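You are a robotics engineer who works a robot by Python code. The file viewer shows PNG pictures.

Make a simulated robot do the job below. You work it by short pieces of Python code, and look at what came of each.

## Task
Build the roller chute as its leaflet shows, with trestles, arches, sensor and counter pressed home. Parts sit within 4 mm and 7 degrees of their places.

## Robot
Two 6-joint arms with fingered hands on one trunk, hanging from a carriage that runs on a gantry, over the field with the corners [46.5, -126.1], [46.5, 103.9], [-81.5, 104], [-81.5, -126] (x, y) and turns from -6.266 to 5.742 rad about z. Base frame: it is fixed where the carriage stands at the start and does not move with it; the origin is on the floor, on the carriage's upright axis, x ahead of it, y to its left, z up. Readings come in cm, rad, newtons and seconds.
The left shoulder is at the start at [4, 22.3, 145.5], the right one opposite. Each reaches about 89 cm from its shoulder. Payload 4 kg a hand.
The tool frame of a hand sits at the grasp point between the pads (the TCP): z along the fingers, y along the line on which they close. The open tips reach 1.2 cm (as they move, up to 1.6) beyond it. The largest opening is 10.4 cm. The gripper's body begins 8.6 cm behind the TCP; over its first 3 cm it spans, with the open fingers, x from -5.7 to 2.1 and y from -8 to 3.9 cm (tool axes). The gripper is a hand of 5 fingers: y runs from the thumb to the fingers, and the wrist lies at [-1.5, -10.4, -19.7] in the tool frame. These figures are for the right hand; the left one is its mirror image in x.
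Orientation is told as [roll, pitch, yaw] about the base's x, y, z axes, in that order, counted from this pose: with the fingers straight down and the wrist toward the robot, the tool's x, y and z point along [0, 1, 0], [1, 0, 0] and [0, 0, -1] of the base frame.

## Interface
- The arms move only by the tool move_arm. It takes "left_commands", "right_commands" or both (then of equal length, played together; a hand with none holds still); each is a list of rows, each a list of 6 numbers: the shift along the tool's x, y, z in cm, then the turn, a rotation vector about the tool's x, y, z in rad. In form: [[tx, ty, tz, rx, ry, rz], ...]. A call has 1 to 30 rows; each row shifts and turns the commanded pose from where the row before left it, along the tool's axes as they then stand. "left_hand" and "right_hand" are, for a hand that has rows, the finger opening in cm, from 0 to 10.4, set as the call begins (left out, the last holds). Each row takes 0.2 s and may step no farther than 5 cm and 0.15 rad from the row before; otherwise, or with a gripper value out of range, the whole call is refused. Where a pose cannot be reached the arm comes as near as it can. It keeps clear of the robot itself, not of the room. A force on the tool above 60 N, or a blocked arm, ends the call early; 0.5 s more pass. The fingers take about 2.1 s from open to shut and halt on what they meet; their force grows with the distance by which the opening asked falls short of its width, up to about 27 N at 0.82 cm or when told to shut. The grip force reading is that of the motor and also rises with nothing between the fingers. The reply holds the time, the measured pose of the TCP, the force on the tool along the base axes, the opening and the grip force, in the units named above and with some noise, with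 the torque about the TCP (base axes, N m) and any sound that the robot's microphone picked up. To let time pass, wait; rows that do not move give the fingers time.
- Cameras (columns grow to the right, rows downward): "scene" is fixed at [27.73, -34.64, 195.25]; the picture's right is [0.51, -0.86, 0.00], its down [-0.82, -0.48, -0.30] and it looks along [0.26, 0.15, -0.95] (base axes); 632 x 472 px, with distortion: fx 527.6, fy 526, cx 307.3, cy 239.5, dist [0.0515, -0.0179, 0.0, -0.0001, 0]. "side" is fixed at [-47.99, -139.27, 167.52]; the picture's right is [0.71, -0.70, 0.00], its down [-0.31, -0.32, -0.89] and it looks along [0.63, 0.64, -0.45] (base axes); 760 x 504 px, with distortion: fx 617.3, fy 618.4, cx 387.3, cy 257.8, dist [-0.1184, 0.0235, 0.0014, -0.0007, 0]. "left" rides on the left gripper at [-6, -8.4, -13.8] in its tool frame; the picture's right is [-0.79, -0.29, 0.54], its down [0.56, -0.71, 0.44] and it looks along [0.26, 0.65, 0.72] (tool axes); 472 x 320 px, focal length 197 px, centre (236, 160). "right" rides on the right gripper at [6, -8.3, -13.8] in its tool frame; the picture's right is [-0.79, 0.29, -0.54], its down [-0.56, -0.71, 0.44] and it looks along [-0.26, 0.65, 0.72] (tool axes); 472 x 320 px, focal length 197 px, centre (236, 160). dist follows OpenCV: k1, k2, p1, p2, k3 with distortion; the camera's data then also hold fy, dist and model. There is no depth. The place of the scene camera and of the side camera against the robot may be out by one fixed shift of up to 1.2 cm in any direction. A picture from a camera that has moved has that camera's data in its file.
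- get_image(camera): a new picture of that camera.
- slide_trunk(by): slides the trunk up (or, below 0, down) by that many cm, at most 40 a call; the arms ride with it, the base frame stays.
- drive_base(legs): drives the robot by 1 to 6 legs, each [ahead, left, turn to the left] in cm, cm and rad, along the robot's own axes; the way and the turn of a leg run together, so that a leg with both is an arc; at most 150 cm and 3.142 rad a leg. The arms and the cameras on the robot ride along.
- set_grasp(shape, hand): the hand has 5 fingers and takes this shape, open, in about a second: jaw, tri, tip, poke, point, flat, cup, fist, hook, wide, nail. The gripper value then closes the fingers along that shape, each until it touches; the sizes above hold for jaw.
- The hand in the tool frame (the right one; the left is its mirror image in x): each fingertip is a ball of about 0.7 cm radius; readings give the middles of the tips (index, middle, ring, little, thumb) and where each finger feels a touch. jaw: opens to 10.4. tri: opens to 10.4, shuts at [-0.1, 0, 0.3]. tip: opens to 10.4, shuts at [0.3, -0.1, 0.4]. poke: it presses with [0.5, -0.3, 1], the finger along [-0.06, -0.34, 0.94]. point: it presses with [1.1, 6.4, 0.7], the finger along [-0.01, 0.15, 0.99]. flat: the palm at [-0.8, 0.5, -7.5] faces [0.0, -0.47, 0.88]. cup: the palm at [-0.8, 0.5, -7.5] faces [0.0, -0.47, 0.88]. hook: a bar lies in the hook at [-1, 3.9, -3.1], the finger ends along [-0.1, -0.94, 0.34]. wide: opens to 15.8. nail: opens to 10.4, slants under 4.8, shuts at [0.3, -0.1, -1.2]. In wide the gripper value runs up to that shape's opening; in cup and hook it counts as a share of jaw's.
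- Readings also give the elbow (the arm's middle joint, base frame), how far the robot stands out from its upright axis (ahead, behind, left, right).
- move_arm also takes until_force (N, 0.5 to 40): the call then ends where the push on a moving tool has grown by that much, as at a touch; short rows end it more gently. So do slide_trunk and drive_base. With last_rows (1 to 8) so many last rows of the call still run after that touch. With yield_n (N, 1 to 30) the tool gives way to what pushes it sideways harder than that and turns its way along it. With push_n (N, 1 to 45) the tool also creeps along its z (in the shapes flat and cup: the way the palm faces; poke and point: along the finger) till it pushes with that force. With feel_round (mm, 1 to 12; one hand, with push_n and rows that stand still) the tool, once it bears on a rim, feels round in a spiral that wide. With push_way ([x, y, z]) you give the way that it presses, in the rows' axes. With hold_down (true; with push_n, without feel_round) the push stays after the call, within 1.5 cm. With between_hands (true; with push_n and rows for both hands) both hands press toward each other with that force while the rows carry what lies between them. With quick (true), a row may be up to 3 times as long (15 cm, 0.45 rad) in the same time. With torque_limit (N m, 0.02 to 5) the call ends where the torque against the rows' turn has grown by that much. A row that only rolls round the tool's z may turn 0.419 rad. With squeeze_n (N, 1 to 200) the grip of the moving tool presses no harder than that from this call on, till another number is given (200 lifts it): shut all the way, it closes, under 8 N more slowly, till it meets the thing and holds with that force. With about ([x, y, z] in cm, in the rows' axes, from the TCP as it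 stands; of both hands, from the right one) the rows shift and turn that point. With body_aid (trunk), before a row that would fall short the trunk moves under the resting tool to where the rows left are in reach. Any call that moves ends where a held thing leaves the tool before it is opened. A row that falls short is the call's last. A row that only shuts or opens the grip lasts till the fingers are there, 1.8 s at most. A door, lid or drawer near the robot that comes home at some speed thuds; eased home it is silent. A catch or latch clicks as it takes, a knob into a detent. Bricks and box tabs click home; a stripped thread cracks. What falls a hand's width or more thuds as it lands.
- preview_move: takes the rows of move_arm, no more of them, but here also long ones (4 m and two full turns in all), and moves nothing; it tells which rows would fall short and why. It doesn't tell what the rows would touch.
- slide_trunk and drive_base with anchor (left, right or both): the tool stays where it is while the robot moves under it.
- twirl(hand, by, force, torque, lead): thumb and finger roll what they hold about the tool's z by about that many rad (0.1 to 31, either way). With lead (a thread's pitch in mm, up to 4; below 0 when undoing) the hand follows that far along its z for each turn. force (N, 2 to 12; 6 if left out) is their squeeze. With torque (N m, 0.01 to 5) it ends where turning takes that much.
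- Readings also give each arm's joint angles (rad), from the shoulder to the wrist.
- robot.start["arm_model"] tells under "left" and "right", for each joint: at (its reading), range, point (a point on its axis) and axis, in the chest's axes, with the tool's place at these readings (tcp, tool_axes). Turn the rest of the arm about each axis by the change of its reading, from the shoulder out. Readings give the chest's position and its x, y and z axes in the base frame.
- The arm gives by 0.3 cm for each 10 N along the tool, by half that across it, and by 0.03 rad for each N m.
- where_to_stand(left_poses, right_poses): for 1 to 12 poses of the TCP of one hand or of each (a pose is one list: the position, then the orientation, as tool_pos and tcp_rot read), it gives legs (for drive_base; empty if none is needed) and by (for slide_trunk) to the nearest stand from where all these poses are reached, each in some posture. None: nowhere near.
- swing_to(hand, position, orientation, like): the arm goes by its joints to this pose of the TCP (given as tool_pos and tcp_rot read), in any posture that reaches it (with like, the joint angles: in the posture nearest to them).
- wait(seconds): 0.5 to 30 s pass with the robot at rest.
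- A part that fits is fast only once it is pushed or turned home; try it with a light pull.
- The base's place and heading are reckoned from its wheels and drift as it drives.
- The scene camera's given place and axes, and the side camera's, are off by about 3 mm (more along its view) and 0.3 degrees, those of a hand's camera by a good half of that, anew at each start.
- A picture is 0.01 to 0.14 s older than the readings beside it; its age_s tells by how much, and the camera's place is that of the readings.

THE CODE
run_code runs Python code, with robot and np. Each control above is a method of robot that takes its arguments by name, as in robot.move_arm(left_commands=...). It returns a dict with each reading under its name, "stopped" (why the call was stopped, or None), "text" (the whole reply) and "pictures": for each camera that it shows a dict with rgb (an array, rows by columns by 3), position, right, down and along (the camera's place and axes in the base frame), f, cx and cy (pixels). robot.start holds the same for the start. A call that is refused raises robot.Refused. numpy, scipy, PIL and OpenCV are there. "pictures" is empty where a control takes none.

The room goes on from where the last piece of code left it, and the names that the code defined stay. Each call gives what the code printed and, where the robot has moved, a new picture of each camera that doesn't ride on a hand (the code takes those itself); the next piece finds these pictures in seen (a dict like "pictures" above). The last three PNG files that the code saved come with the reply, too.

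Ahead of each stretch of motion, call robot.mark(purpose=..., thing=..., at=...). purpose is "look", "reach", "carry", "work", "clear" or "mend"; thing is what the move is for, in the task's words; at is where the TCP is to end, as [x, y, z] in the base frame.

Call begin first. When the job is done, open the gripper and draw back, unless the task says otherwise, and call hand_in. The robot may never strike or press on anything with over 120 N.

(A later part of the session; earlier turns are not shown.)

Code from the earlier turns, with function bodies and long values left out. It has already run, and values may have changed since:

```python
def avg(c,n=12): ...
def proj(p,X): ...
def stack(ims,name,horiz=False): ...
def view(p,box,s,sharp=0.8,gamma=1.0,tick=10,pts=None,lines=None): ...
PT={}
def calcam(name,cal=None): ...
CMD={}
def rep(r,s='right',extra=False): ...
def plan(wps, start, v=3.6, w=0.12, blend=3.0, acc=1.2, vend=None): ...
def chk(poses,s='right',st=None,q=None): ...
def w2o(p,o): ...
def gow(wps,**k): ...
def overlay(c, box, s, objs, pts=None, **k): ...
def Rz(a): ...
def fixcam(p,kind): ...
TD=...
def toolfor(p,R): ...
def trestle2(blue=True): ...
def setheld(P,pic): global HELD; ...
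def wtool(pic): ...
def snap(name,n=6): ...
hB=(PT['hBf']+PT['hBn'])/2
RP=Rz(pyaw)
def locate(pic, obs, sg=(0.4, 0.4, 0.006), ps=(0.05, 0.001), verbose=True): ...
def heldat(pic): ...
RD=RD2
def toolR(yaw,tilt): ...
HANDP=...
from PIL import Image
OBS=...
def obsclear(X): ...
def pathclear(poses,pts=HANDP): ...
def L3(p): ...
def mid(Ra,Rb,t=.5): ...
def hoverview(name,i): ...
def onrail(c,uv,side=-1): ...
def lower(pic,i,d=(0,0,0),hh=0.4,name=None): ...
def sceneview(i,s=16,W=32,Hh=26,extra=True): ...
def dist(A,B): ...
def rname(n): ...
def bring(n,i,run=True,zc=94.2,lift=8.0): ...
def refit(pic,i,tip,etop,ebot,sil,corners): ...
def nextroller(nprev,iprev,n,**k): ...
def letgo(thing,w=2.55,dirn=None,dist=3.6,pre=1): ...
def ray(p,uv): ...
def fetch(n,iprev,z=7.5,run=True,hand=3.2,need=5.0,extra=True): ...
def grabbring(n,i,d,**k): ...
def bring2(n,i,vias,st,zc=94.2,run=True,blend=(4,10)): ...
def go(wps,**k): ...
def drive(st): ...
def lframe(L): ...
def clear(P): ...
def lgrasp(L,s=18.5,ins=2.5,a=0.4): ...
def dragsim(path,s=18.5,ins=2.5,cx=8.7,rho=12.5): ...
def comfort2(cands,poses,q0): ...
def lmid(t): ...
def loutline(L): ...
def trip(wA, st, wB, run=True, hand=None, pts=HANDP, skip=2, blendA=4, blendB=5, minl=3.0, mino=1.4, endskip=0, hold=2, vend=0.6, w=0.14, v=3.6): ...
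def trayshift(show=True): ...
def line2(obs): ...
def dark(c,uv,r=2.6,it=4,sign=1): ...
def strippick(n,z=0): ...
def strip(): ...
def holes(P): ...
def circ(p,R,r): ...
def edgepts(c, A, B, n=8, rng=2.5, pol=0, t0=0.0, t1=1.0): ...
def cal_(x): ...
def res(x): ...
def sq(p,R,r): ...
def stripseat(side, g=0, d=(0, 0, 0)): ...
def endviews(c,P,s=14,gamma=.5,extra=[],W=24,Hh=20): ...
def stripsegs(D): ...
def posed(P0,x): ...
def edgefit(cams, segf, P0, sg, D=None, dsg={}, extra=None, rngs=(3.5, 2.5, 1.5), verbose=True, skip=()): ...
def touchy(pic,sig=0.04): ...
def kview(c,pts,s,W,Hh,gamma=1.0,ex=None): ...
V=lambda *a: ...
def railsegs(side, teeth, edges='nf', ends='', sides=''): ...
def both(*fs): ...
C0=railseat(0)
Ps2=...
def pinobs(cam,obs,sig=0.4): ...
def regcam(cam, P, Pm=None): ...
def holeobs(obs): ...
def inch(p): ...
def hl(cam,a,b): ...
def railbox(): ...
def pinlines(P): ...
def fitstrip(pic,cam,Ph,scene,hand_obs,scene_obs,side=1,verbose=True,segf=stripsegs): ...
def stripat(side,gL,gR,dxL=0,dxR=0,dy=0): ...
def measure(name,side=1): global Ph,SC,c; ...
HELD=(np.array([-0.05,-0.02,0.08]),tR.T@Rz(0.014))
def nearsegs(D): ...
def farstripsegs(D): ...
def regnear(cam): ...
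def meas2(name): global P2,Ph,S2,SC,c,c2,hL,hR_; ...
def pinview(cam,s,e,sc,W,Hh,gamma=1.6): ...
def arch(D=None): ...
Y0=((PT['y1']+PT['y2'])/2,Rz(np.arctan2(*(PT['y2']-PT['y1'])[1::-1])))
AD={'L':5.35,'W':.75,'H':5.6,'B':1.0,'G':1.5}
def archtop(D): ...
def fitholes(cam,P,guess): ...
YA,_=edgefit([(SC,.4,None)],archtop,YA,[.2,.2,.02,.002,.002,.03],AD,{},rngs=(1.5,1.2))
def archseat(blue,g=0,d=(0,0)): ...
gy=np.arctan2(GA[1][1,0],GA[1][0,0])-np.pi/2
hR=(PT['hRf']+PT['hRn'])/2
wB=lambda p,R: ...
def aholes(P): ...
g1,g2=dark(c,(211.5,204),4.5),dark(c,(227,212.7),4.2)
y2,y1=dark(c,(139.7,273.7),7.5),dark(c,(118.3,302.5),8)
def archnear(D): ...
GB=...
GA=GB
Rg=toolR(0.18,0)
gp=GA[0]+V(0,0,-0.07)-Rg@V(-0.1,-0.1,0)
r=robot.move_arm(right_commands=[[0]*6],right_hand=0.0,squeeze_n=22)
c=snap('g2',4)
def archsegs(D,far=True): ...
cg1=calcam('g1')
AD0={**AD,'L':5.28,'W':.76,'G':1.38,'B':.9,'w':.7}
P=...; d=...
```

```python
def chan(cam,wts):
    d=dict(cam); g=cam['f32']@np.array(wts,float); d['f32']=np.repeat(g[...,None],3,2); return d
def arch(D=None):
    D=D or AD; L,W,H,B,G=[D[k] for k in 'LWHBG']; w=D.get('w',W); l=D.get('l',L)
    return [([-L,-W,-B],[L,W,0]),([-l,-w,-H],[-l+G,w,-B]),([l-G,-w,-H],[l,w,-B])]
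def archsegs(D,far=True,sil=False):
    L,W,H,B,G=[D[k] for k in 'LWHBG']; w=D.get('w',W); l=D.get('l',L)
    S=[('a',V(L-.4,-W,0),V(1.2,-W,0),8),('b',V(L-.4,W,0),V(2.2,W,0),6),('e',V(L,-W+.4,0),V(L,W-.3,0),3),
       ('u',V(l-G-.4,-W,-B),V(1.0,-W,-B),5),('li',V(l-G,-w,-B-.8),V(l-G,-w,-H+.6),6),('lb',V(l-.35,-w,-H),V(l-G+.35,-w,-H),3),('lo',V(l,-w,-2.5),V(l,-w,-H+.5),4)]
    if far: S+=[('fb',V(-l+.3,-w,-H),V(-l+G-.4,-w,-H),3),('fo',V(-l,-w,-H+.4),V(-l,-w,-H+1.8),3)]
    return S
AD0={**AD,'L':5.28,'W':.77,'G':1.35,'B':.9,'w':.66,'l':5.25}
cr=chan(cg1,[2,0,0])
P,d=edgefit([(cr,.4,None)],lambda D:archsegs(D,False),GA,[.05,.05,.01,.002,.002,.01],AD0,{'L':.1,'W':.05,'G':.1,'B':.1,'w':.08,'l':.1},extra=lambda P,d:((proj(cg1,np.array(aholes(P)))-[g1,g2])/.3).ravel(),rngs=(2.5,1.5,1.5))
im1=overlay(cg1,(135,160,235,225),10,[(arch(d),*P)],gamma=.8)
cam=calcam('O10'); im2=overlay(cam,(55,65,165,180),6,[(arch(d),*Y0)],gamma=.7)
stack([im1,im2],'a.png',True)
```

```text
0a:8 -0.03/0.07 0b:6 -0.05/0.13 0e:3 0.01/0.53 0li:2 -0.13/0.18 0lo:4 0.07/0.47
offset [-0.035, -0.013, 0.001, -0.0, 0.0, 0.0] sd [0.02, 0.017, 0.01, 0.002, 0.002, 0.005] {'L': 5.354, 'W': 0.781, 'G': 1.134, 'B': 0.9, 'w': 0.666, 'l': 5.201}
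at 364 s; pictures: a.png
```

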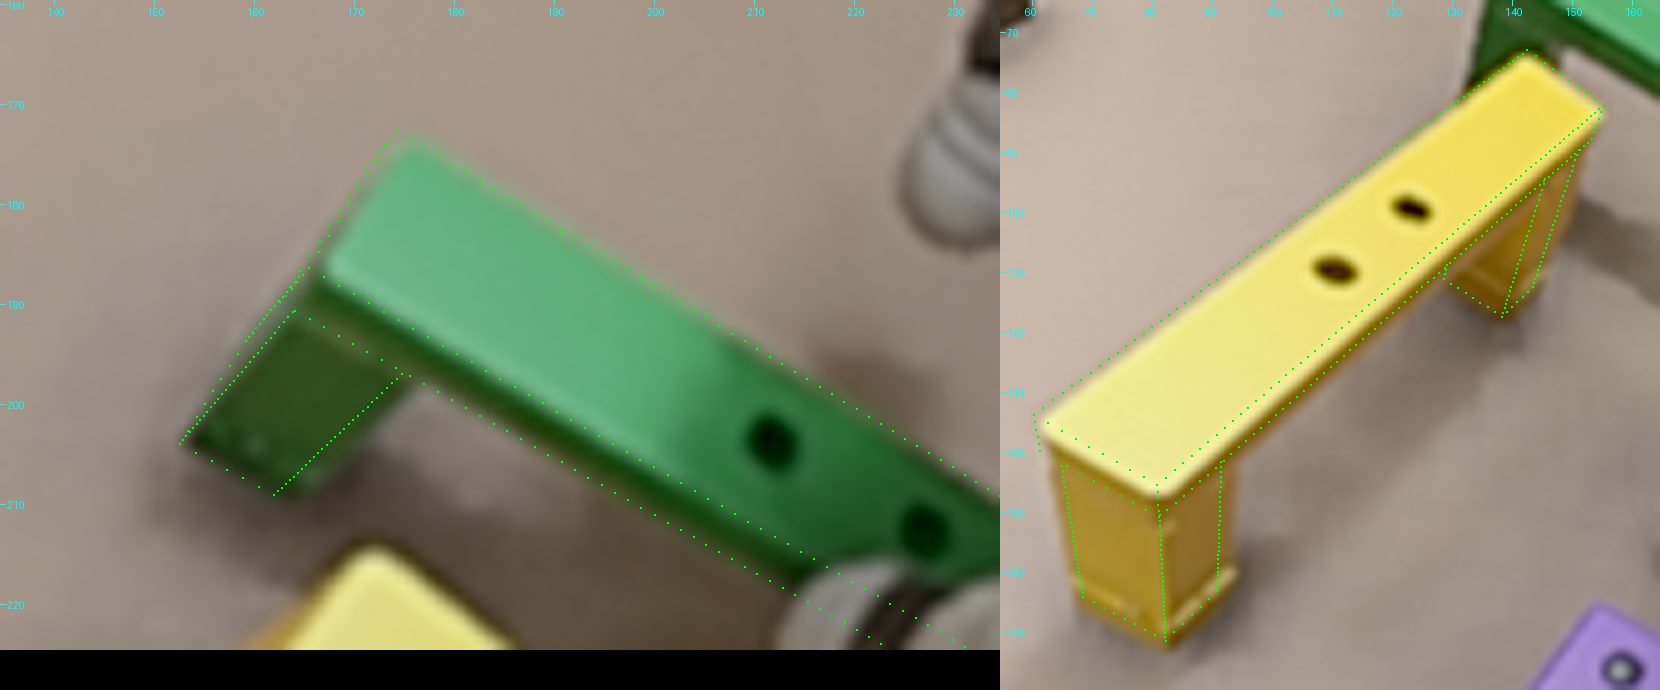

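```python
def chroma(cam,kind):
    d=dict(cam); F=cam['f32']; s=F.sum(2)+30
    g={'green':(F[...,1]-F[...,0]*.6-F[...,2]*.4)/s*900,'yellow':(F[...,1]-F[...,2])/s*700,'purple':(F[...,2]-F[...,1])/s*900,'teal':((F[...,1]+F[...,2])/2-F[...,0])/s*900,'orange':(F[...,0]-F[...,1])/s*600}[kind]
    d['f32']=np.repeat(g[...,None],3,2); return d
def archsegs(D,far=True,sil=False):
    L,W,H,B,G=[D[k] for k in 'LWHBG']; w=D.get('w',W); l=D.get('l',L)
    S=[('b',V(L-.4,W,0),V(2.2,W,0),6),('e',V(L,-W+.4,0),V(L,W-.3,0),3),
       ('u',V(l-G-.4,-W,-B),V(1.0,-W,-B),5),('li',V(l-G,-w,-B-.8),V(l-G,-w,-H+.6),6),('lb',V(l-.35,-w,-H),V(l-G+.35,-w,-H),3),('lo',V(l,-w,-2.5),V(l,-w,-H+.5),4)]
    if far: S+=[('fb',V(-l+.3,-w,-H),V(-l+G-.5,-w,-H),3),('fo',V(-l,-w,-H+.4),V(-l,-w,-H+1.8),3)]
    return S
archa=lambda D:[('a',V(D['L']-.4,-D['W'],0),V(1.2,-D['W'],0),8),('b',V(D['L']-.4,D['W'],0),V(2.2,D['W'],0),6)]
P,d=edgefit([(chroma(cg1,'green'),.4,None),(chan(cg1,[1,1,0]),.4,archa)],lambda D:archsegs(D,False),GA,[.05,.05,.01,.002,.002,.01],AD0,{'L':.1,'W':.05,'G':.1,'B':.1,'w':.08,'l':.1},extra=lambda P,d:((proj(cg1,np.array(aholes(P)))-[g1,g2])/.3).ravel(),rngs=(2.5,2,1.5))
im1=overlay(cg1,(135,160,235,225),10,[(arch(d),*P)],gamma=.8)
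cam=calcam('O10'); im2=overlay(cam,(55,65,165,180),6,[(arch(d),*Y0)],gamma=.7)
stack([im1,im2],'a.png',True)
```

```text
0b:3 -0.18/0.18 0e:3 -0.02/0.31 0li:1 -0.24/0.00 0lo:4 0.06/0.80 1a:8 -0.04/0.07 1b:6 0.02/0.17
offset [-0.039, -0.009, 0.0, 0.0, 0.001, 0.003] sd [0.02, 0.016, 0.01, 0.002, 0.002, 0.005] {'L': 5.315, 'W': 0.779, 'G': 1.064, 'B': 0.9, 'w': 0.661, 'l': 5.09}
at 364 s; pictures: a.png
```

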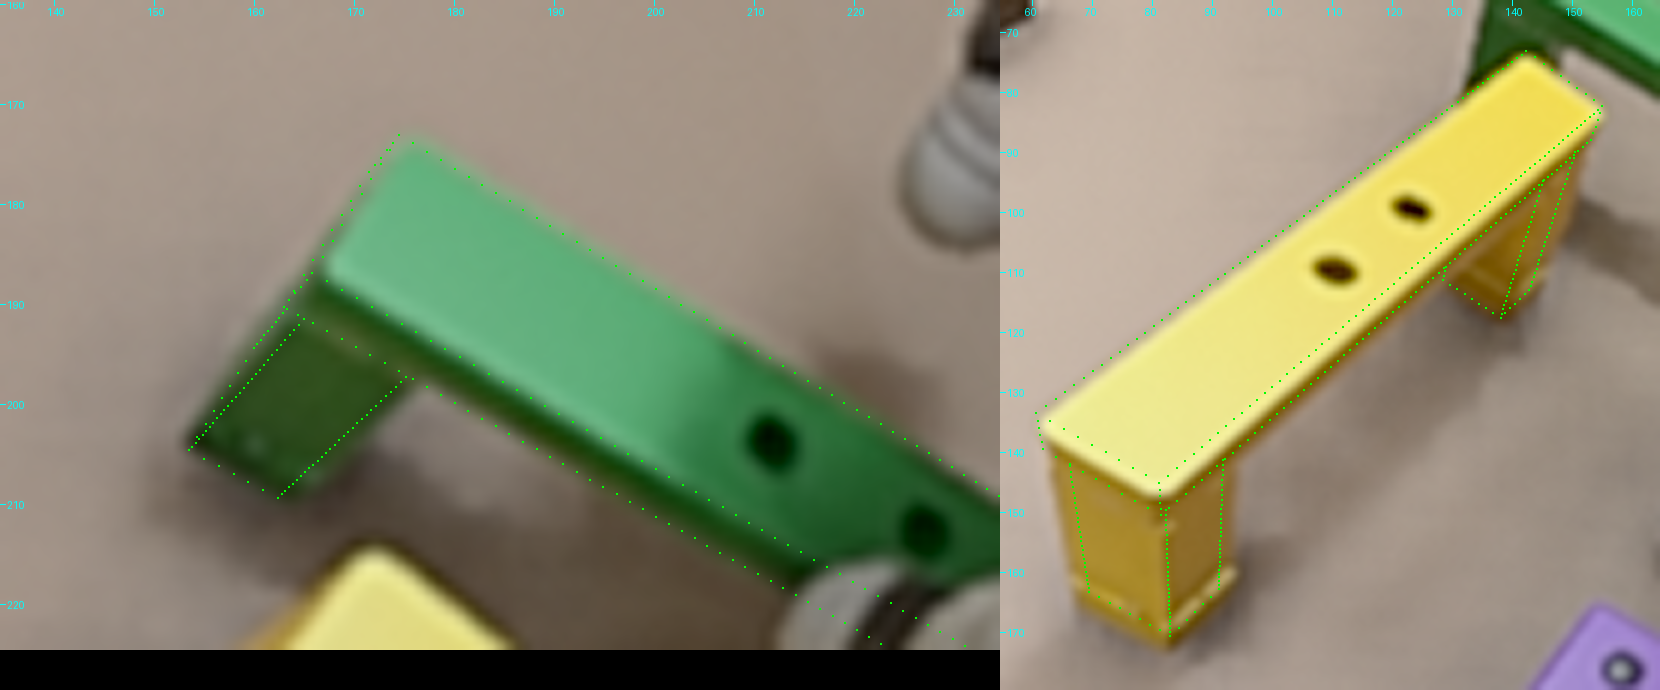

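```python
cc=chroma(cg1,'green'); np.set_printoptions(linewidth=200)
print(cg1['f32'].max(), cg1['f32'].dtype)
print(np.round(cc['f32'][203,148:180,0])); print(np.round(cg1['f32'][203,148:180].T))
Image.fromarray(np.clip(cc['f32'][160:225,135:235,0]+30,0,255).astype(np.uint8)).resize((1000,650),Image.BICUBIC).save('a.png')
for nm,A,B,n in archsegs(AD0,False): print(nm,len(edgepts(cc,GA[0]+GA[1]@A,GA[0]+GA[1]@B,n,2.5)),n)
```

```text
236.0 float32
[ -9.  -9.  -9.  -9.  -5.   9.  58. 147. 188. 217. 234. 206. 186. 199. 209. 211. 217. 216. 211. 210. 203. 181. 139.  84.  36.   9.  -2.  -7.  -7.  -8.  -7.  -8.]
[[132. 127. 122. 118. 109.  81.  44.  26.  25.  22.  20.  24.  30.  28.  27.  28.  27.  28.  29.  30.  30.  33.  38.  48.  65.  84.  94.  99. 101. 104. 107. 109.]
 [118. 114. 109. 106.  99.  76.  48.  40.  46.  46.  44.  48.  54.  53.  52.  53.  53.  54.  54.  55.  54.  54.  54.  58.  68.  80.  88.  90.  91.  94.  97.  98.]
 [108. 104. 100.  96.  89.  64.  30.  16.  17.  14.  12.  16.  22.  18.  16.  16.  16.  16.  16.  16.  16.  18.  23.  34.  51.  69.  79.  82.  83.  86.  88.  89.]]
b 2 6
e 3 3
u 0 5
li 1 6
lb 0 3
lo 4 4
at 364 s; pictures: a.png
```

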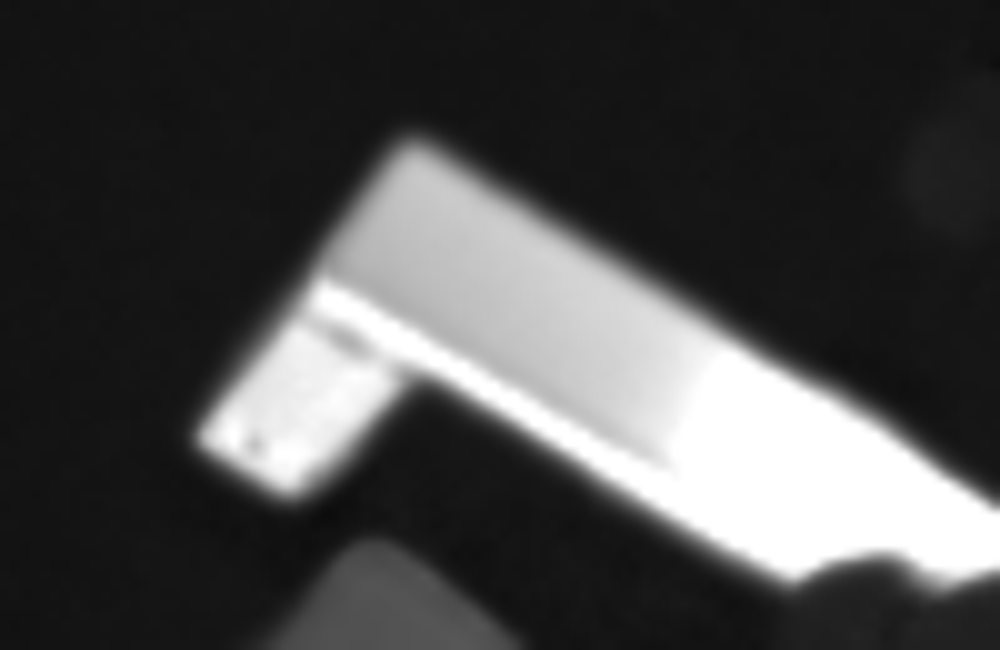

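```python
def archsegs(D,far=True):   # x toward the leg near the camera, +y toward the thumb
    L,W,H,B,G=[D[k] for k in 'LWHBG']; w=D.get('w',W); l=D.get('l',L)
    S=[('b',V(L-.4,-W,0),V(2.2,-W,0),6),('e',V(L,-W+.3,0),V(L,W-.4,0),3),
       ('u',V(l-G-.4,W,-B),V(1.0,W,-B),5),('li',V(l-G,w,-B-.8),V(l-G,w,-H+.6),6),('lb',V(l-.35,w,-H),V(l-G+.35,w,-H),3),('lo',V(l,w,-3.5),V(l,w,-H+.5),3)]
    if far: S+=[('fb',V(-l+.3,w,-H),V(-l+G-.5,w,-H),3),('fo',V(-l,w,-H+.4),V(-l,w,-H+1.5),3)]
    return S
archa=lambda D:[('a',V(D['L']-.4,D['W'],0),V(1.2,D['W'],0),8)]
P,d=edgefit([(chroma(cg1,'green'),.4,None),(chan(cg1,[1,1,0]),.4,archa)],lambda D:archsegs(D,False),GA,[.05,.05,.01,.002,.002,.01],AD0,{'L':.1,'W':.05,'G':.1,'B':.1,'w':.08,'l':.1},extra=lambda P,d:((proj(cg1,np.array(aholes(P)))-[g1,g2])/.3).ravel(),rngs=(2.5,2,1.5))
im1=overlay(cg1,(135,160,235,225),10,[(arch(d),*P)],gamma=.8)
AD=d
def fitarch(cam,P0,hole,kind='green',sg=[.2,.2,.1,.04,.04,.04],pic=None,far=True):
    h1=dark(cam,hole,4.8); ex=[lambda P,d:((proj(cam,aholes(P)[0])[0]-h1)/.3)]
    if pic: ty=touchy(pic,.08); ex.append(lambda P,d:[ty(P,d)])
    P,_=edgefit([(chroma(cam,kind),.4,None),(chan(cam,[1,1,0]),.4,archa)],lambda D:archsegs(D,far),P0,sg,AD,{},extra=lambda P,d:np.concatenate([e(P,d) for e in ex]),rngs=(3.5,2.5,1.5))
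    return P
P=fitarch(c,posed(GA,np.array([0,.2,0,0,0,0])),(225,199),pic='g2'); setheld(P,'g2'); print(HELD)
stack([im1,overlay(c,(145,155,265,255),7,[(arch(),*P)],gamma=.8)],'a.png',True)
```

```text
0b:6 -0.06/0.11 0e:3 -0.01/0.31 0u:5 0.09/0.11 0li:6 -0.02/0.21 0lb:3 0.04/0.11 0lo:3 0.09/0.12 1a:8 -0.12/0.17
offset [-0.038, -0.008, 0.0, -0.0, 0.0, -0.002] sd [0.02, 0.016, 0.01, 0.002, 0.002, 0.005] {'L': 5.306, 'W': 0.788, 'G': 1.259, 'B': 0.676, 'w': 0.611, 'l': 5.159}
0b:6 -0.07/0.11 0e:3 0.11/0.32 0u:5 0.28/0.59 0li:6 -0.04/0.30 0lb:3 0.07/0.06 0lo:3 -0.27/0.11 0fb:3 -0.04/0.12 0fo:3 -0.30/0.31 1a:8 -0.09/0.09
offset [-0.144, 0.184, 0.137, 0.0, 0.014, -0.027] sd [0.015, 0.03, 0.058, 0.004, 0.005, 0.003] {}
(array([-0.19, -0.39, -0.13]), array([[ 1.  ,  0.01,  0.01],
       [ 0.01, -1.  , -0.  ],
       [ 0.01,  0.  , -1.  ]]))
at 364 s; pictures: a.png
```

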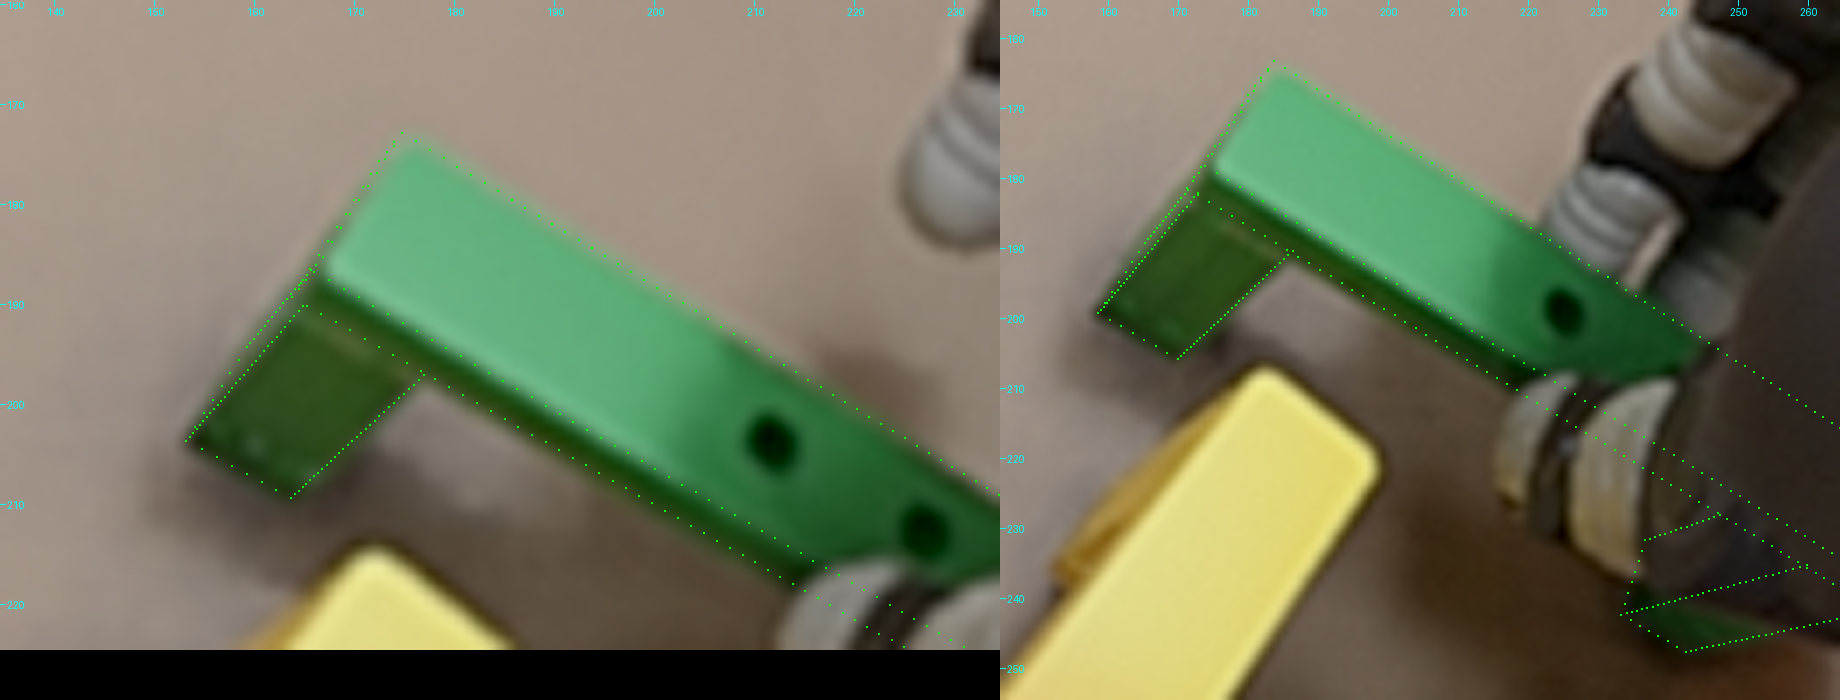

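```python
def archseat(blue,g=0,d=(0,0)):
    H=TD['H']+(TD['dH'] if blue else 0); return (hB if blue else hR)+RP@V(d[0],d[1],H+AD['H']+g),RP@Rz(np.pi)
def archpts(): return np.r_[HANDP,[HELD[0]+HELD[1]@V(x,y,z) for x in(-5.3,-4,4,5.3) for y in(-.75,.75) for z in(0,-3,-5.6)]]
hov=toolfor(*archseat(True,2.4)); p0,R0_=CMD['right']
OB2=dict(OBS); del OBS['green']
wps=[(p0+V(0.1,0.2,4.0),R0_),w2o([57,-35,95.5],mid(Rg,hov[1],.3)),w2o([55.5,-17,99],mid(Rg,hov[1],.85)),w2o(hov[0]+[0,-1,2.2],hov[1]),w2o(*hov)]
PA=plan(wps,CMD['right'],blend=[2.5,5,5,2.5],w=0.14); Q,e=chk(PA); print(len(PA),pathclear(PA[2:-4],archpts()),pathclear(PA,archpts()),e,Q.min(0),Q.max(0),np.abs(np.diff(Q,axis=0)).max())
print([obsclear(archpts()@R.T+p) for p,R in PA])
```

```text
15 ((3.6, 'yellow'), np.float64(11.9)) ((0.2, 'chuteH'), np.float64(11.0)) 0.000874865452768796 [-0.51  0.13  1.51  0.27 -1.48 -0.87] [ 0.3   0.83  1.88  0.81 -0.51  0.79] 0.19540230205253858
[(1.5, 'yellow'), (1.7, 'yellow'), (3.6, 'yellow'), (4.3, 'yellow'), (5.9, 'yellow'), (8.6, 'yellow'), (11.6, 'yellow'), (12.1, 'chuteH'), (9.4, 'chuteH'), (6.8, 'chuteH'), (4.2, 'chuteH'), (2.5, 'chuteH'), (2.4, 'chuteH'), (1.3, 'chuteH'), (0.2, 'chuteH')]
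at 364 s; pictures: none, as the robot has not moved
```

```python
robot.mark(purpose='carry',thing='green arch',at=L3(w2o(*toolfor(*archseat(True)))[0]))
r=go(wps,blend=[2.5,5,5,2.5],w=0.13,hold=3,vend=0.5)
c=snap('g3'); SC=fixcam(avg('scene',8),'scene'); P0=heldat('g3')
TB=(trestle2(True),hB,RP); 
def stripsC(): return [([s*3.22-.55,-13.56,RD['H']],[s*3.22+.55,13.56,RD['H']+1.14]) for s in(1,-1)]
overlay(c,(90,120,330,300),5,[(arch(),*P0),TB,(stripsC(),*C0)],gamma=.7).save('a.png')
overlay(SC,(215,170,305,260),11,[(arch(),*P0)],gamma=.8).save('b.png')
view(c,(0,0,472,320),2,gamma=.7).save('c.png')
```

```text
t 368.1 stop None pos [55.25, -6.35, 96.76] rot [0.016, 0.004, 1.511] F [-1.0, -0.3, 0.0] T [0.0, 0.02, 0.01] w 0.82 g 22.3 q [ 0.3   0.13  1.54  0.64 -1.45 -0.87]
    right_mean force [-0.05, 0.16, -0.17]
    right_touch [[0.63, 0.71, 0.45], [-1.02, 0.72, 0.31], None, None, [-0.04, -0.9, 0.29]]
    right joints allow a turn about the tool's z of [1.222, -1.571]
   err mm [ 2.61 -1.12  0.99] mrad [ 0.72  3.82 -3.83]
at 368 s; pictures: scene, side, a.png, b.png, c.png
```

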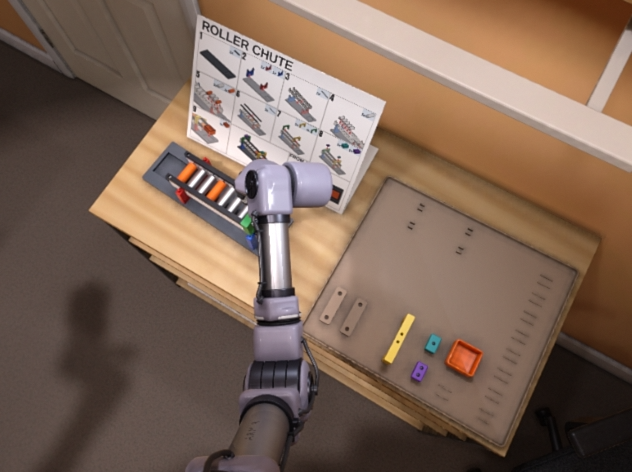

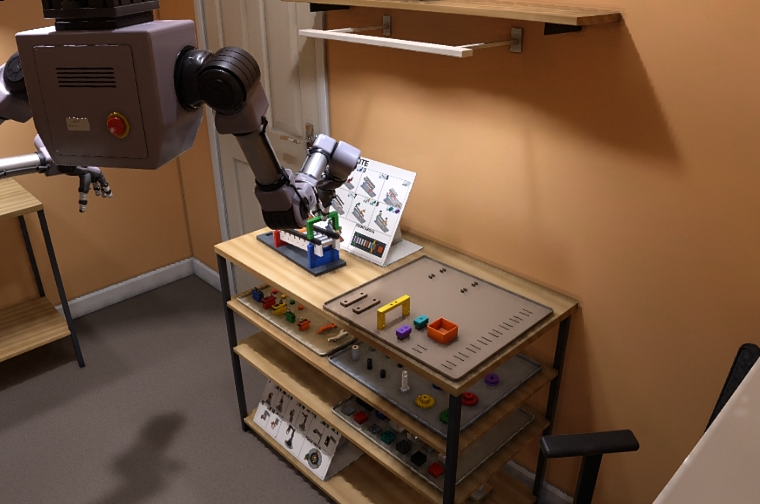

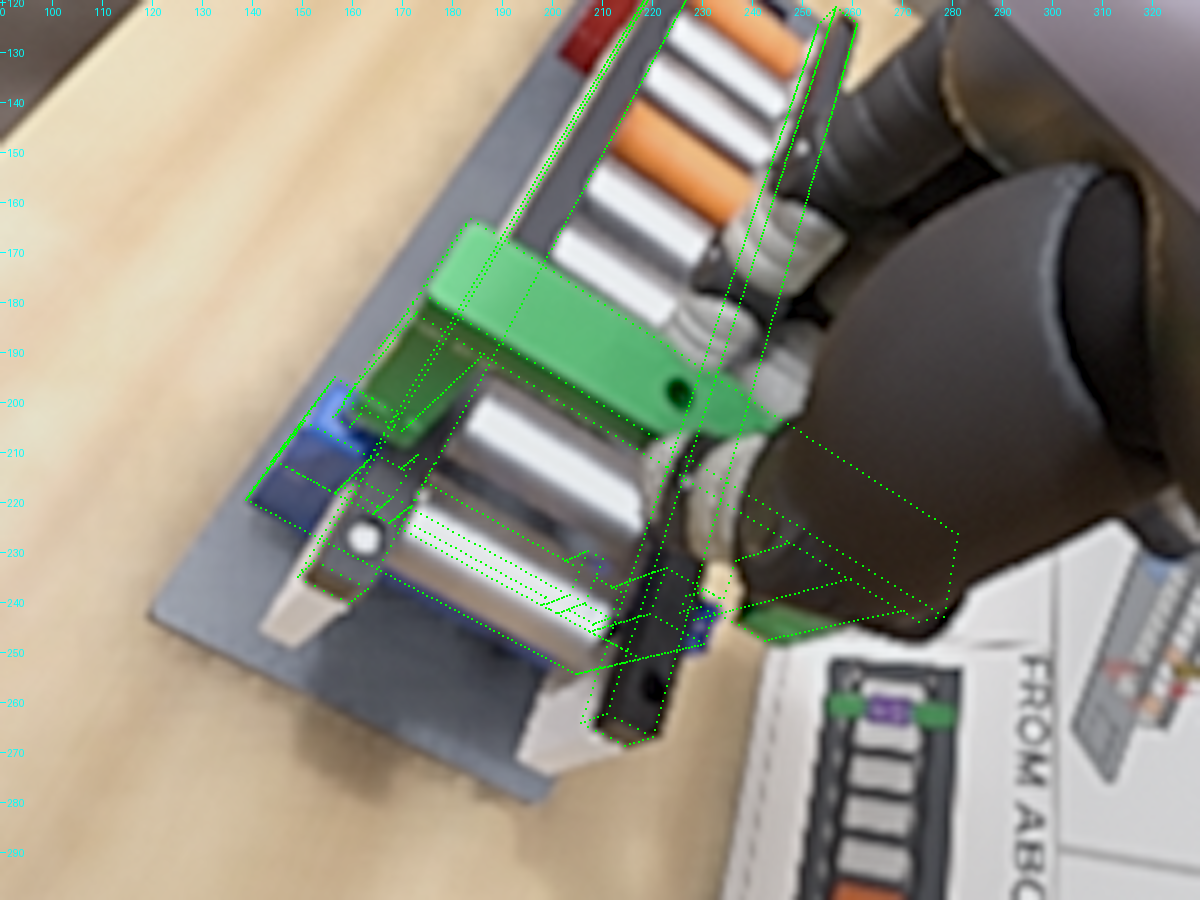

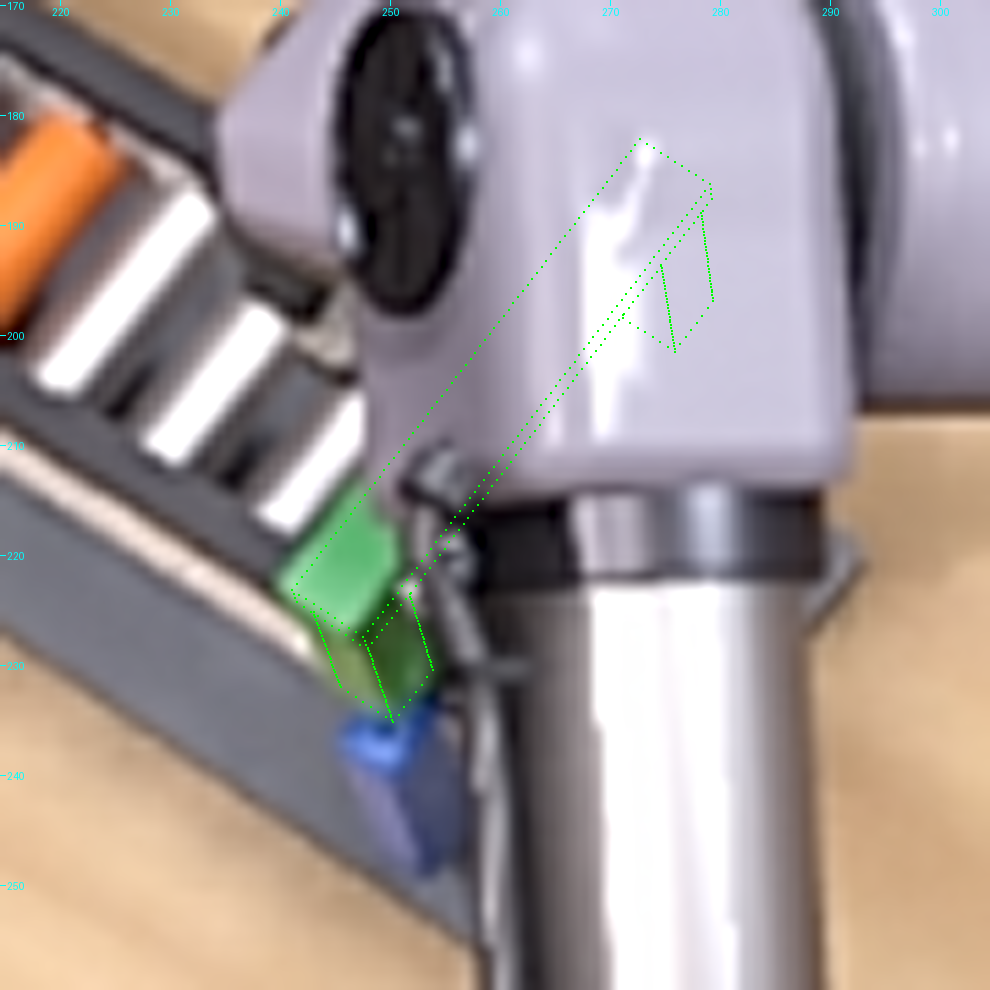

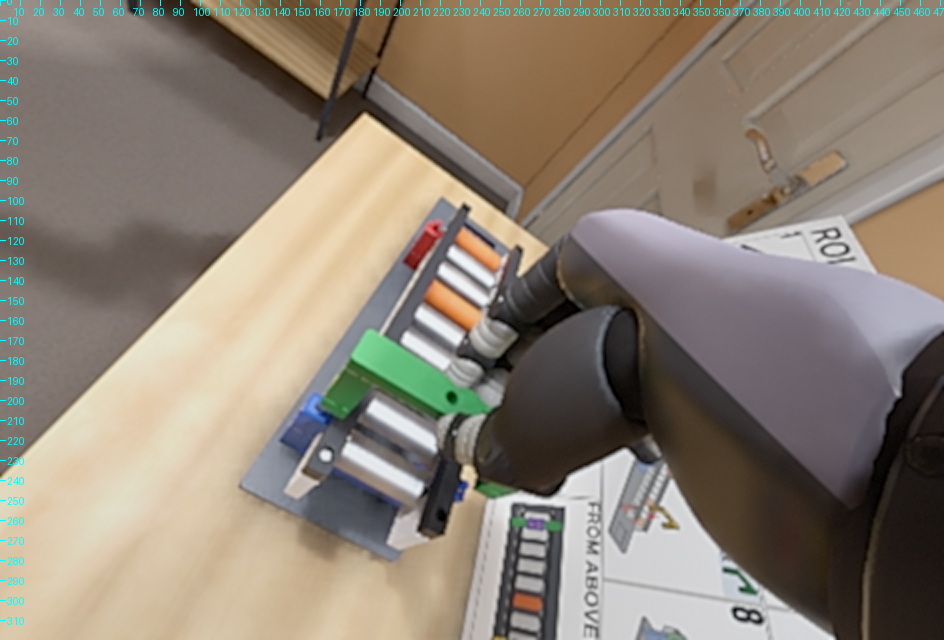

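```python
def toC(q): return C0[1].T@(np.array(q)-C0[0])
plNR,plFR,plFL=[toC(PT[k]) for k in('plNR','plFR','plFL')]
Ht=RD['H']+1.14
def tC(blue,x,y,z): return toC((hB if blue else hR)+RP@V(x,y,z))
def bluesegs(D):
    Hb=TD['H']+TD['dH']; W,T=TD['W'],TD['T']; plNL=plNR+(plFL-plFR)
    return [('so',V(-3.77,-4,Ht),V(-3.77,8,Ht),8),('si',V(-2.67,-4,Ht),V(-2.67,9,Ht),8),('si2',V(-2.67,-10,Ht),V(-2.67,-13,Ht),4),('se',V(-3.55,-13.56,Ht),V(-2.9,-13.56,Ht),3),
            ('fi',V(2.67,-10,RD['H']),V(2.67,-13.2,RD['H']),4),('fe',V(2.9,-13.56,Ht),V(3.55,-13.56,Ht),3),('fo',V(3.77,-11,Ht),V(3.77,-13.2,Ht),3),
            ('rv',V(2.774,-13.63,.4),V(2.774,-13.63,3),4),('rn',V(-3.666,-13.63,.4),V(-3.666,-13.63,3),4),('rb',V(-3.5,-13.63,0),V(-2.95,-13.63,0),2),
            ('to',tC(True,-W,-T,.4),tC(True,-W,-T,Hb-2),5),('tb',tC(True,-W+.3,-T,0),tC(True,-W+2,-T,0),3)]
Ph,_=edgefit([(c,.4,None)],bluesegs,C0,[.2,.2,.2,.004,.004,.004],{}, {},rngs=(2.5,2,1.5))
c2=regcam(c,Ph); S2=regcam(SC,Ps2)
P=fitarch(c,P0,(225,198),pic='g3'); setheld(P,'g3'); print(HELD)
Rr=C0[1]@Ph[1].T; P2=(C0[0]+Rr@(P[0]-Ph[0]),Rr@P[1])
def feet(P,blue=True):
    H=TD['H']+(TD['dH'] if blue else 0); o=(hB if blue else hR)+V(0,0,H)
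    return [np.round(RP.T@(P[0]+P[1]@V(s*4.61,0,-AD['H'])-o)-V(-s*4.61,0,0),3).tolist() for s in(1,-1)]
print('feet near/far',feet(P2))
overlay(c2,(115,155,275,285),8,[(arch(),*P2),TB,(stripsC()+railbox(),*C0)],gamma=.7).save('a.png')
overlay(S2,(232,208,268,252),22,[(arch(),*P2),TB],gamma=.8).save('b.png')
```

```text
0so:7 0.14/0.71 0si:7 0.14/0.22 0si2:2 0.59/0.51 0se:3 0.11/0.26 0fi:3 0.41/0.07 0fe:2 -0.27/0.08 0fo:3 -0.04/0.21 0rn:3 1.12/0.50 0rb:2 0.21/0.03 0to:5 -0.22/0.13 0tb:3 -0.58/0.67
offset [0.028, -0.176, 0.271, -0.006, -0.001, -0.001] sd [0.019, 0.027, 0.069, 0.003, 0.003, 0.002] {}
0b:5 0.79/0.51 0e:3 -0.24/0.11 0u:5 -0.10/0.83 0li:6 0.82/0.60 0lb:3 0.04/1.03 0lo:3 -0.41/0.10 0fb:3 -0.03/0.01 0fo:3 0.14/0.28 1a:8 -0.07/0.30
offset [0.012, -0.103, 0.16, 0.052, 0.04, 0.023] sd [0.015, 0.03, 0.056, 0.005, 0.005, 0.004] {}
(array([-0.18, -0.29, -0.29]), array([[ 1.  , -0.01,  0.05],
       [-0.01, -1.  ,  0.05],
       [ 0.05, -0.05, -1.  ]]))
feet near/far [[0.449, -0.26, 2.162], [0.441, -0.076, 2.48]]
at 368 s; pictures: a.png, b.png
```

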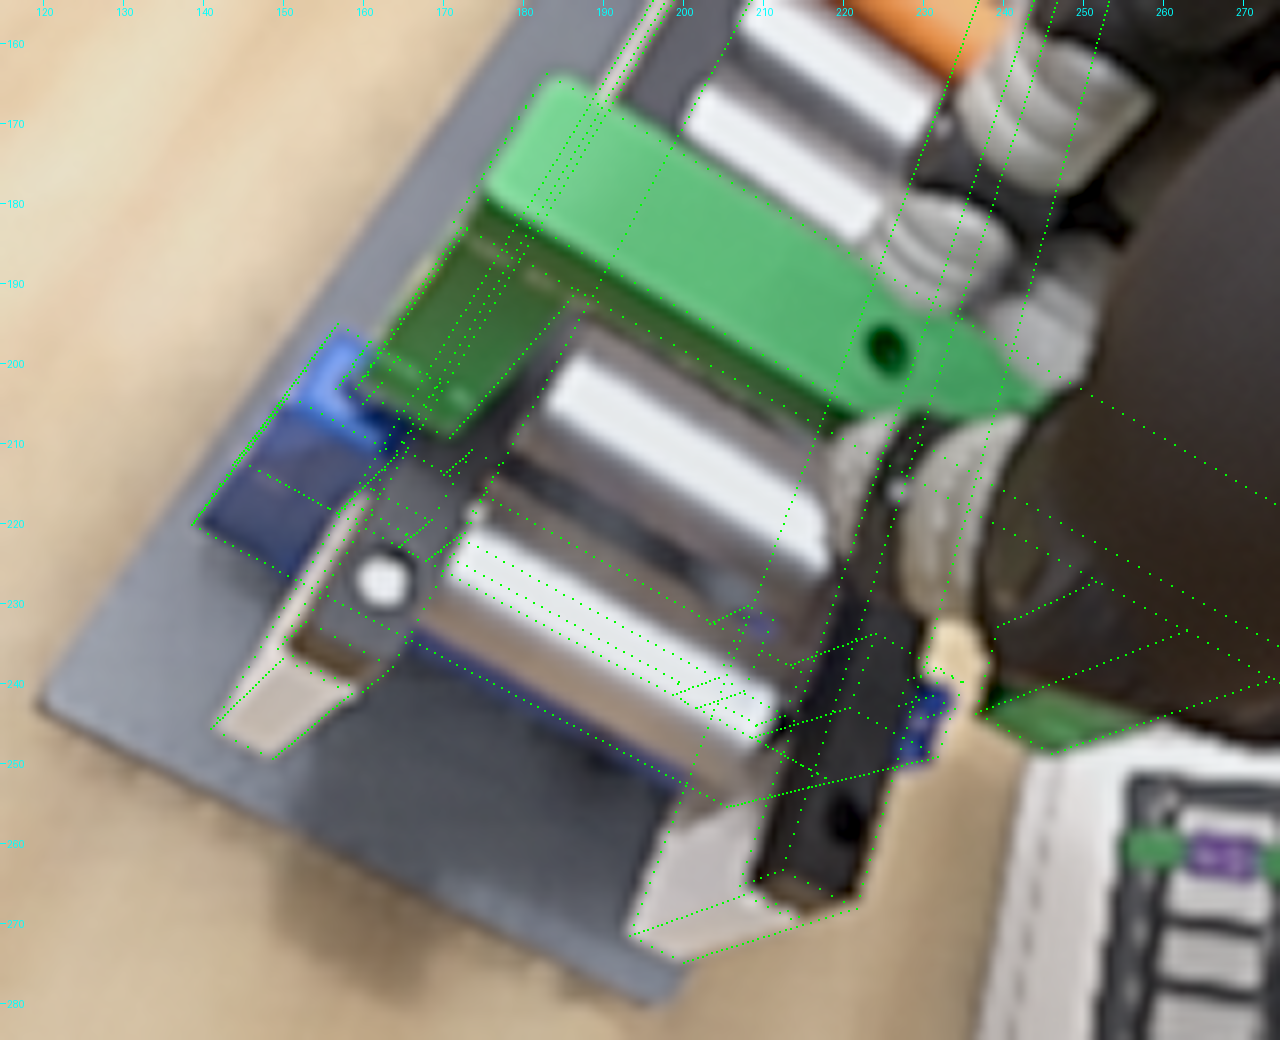

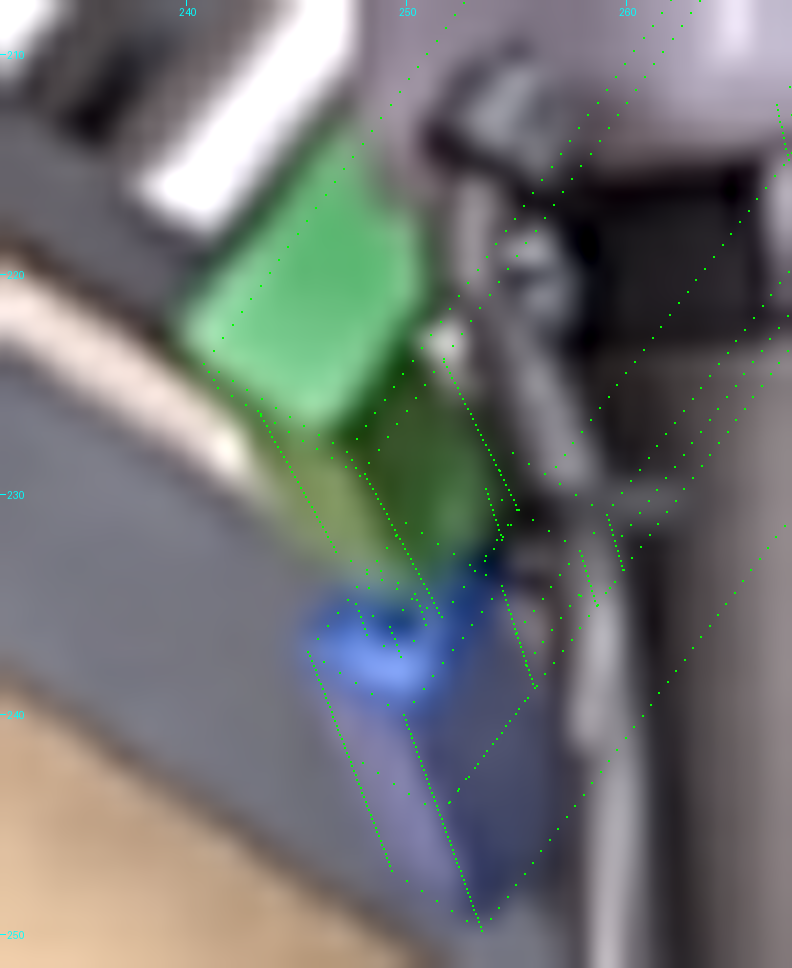

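```python
def chroma(cam,kind):
    d=dict(cam); F=cam['f32']
    g={'green':(F[...,1]-F[...,0]*.6-F[...,2]*.4)*4,'yellow':(F[...,1]*.7+F[...,0]*.3-F[...,2])*2,'purple':(F[...,2]*.6+F[...,0]*.4-F[...,1])*4,'teal':((F[...,1]+F[...,2])/2-F[...,0])*3,'orange':(F[...,0]-F[...,1]*.6-F[...,2]*.4)*2,'blue':(F[...,2]-F[...,0]*.5-F[...,1]*.5)*3,'red':(F[...,0]-F[...,1]*.5-F[...,2]*.5)*2}[kind]
    d['f32']=np.repeat(g[...,None],3,2); return d
AD0={**AD0,'B':.8}
P,d=edgefit([(chroma(cg1,'green'),.4,None),(chan(cg1,[1,1,0]),.4,archa)],lambda D:archsegs(D,False),GA,[.05,.05,.01,.002,.002,.01],AD0,{'L':.1,'W':.05,'G':.1,'B':.1,'w':.08,'l':.1},extra=lambda P,d:((proj(cg1,np.array(aholes(P)))-[g1,g2])/.3).ravel(),rngs=(2.5,2,1.5)); AD=d
P=fitarch(c,P0,(225,198),pic='g3'); setheld(P,'g3'); print(HELD)
pinw=dark(c,(162.6,227.3),4.2,sign=-1); print(pinw, proj(c,C0[0]+C0[1]@V(-3.22,-12.735,RD['H']+.86)), proj(c2,C0[0]+C0[1]@V(-3.22,-12.735,RD['H']+.86)))
print('plate',proj(c,np.array([PT['plNR'],PT['plFR']])),proj(c2,np.array([PT['plNR'],PT['plFR']])))
SD=fixcam(avg('side',10),'side')
Rr=C0[1]@Ph[1].T; P2=(C0[0]+Rr@(P[0]-Ph[0]),Rr@P[1]); print(feet(P),feet(P2))
stack([overlay(SD,(298,203,352,270),14,[(arch(),*P2),TB],gamma=.7),overlay(S2,(232,208,268,252),20,[(arch(),*P),TB],gamma=.8)],'b.png',True)
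view(c,(110,185,190,260),14,gamma=.7,tick=5).save('a.png')
```

```text
0b:6 -0.03/0.04 0e:3 -0.00/0.16 0u:4 0.06/0.24 0li:6 0.01/0.18 0lb:3 0.03/0.12 0lo:3 0.00/0.27 1a:8 -0.07/0.14
offset [-0.037, -0.012, 0.001, -0.0, 0.0, -0.003] sd [0.02, 0.016, 0.01, 0.002, 0.002, 0.005] {'L': 5.295, 'W': 0.802, 'G': 1.362, 'B': 0.738, 'w': 0.637, 'l': 5.22}
0b:6 0.32/0.25 0e:3 -0.12/0.09 0u:4 -0.83/0.10 0li:6 0.19/0.13 0lb:3 -0.10/0.27 0lo:3 -0.18/0.31 0fb:3 -0.08/0.06 0fo:3 0.05/0.26 1a:8 0.05/0.13
offset [-0.008, -0.109, 0.092, 0.042, 0.031, 0.015] sd [0.014, 0.028, 0.053, 0.004, 0.004, 0.003] {}
(array([-0.2 , -0.28, -0.23]), array([[ 1.  , -0.  ,  0.04],
       [-0.01, -1.  ,  0.04],
       [ 0.04, -0.04, -1.  ]]))
[162.32 227.31] [[161.52 227.34]] [[161.99 227.79]]
plate [[117.91 241.22]
 [197.28 278.87]] [[117.44 242.24]
 [197.99 280.33]]
[[0.428, -0.273, 2.475], [0.424, -0.16, 2.718]] [[0.412, -0.164, 2.133], [0.408, -0.048, 2.366]]
at 368 s; pictures: b.png, a.png
```

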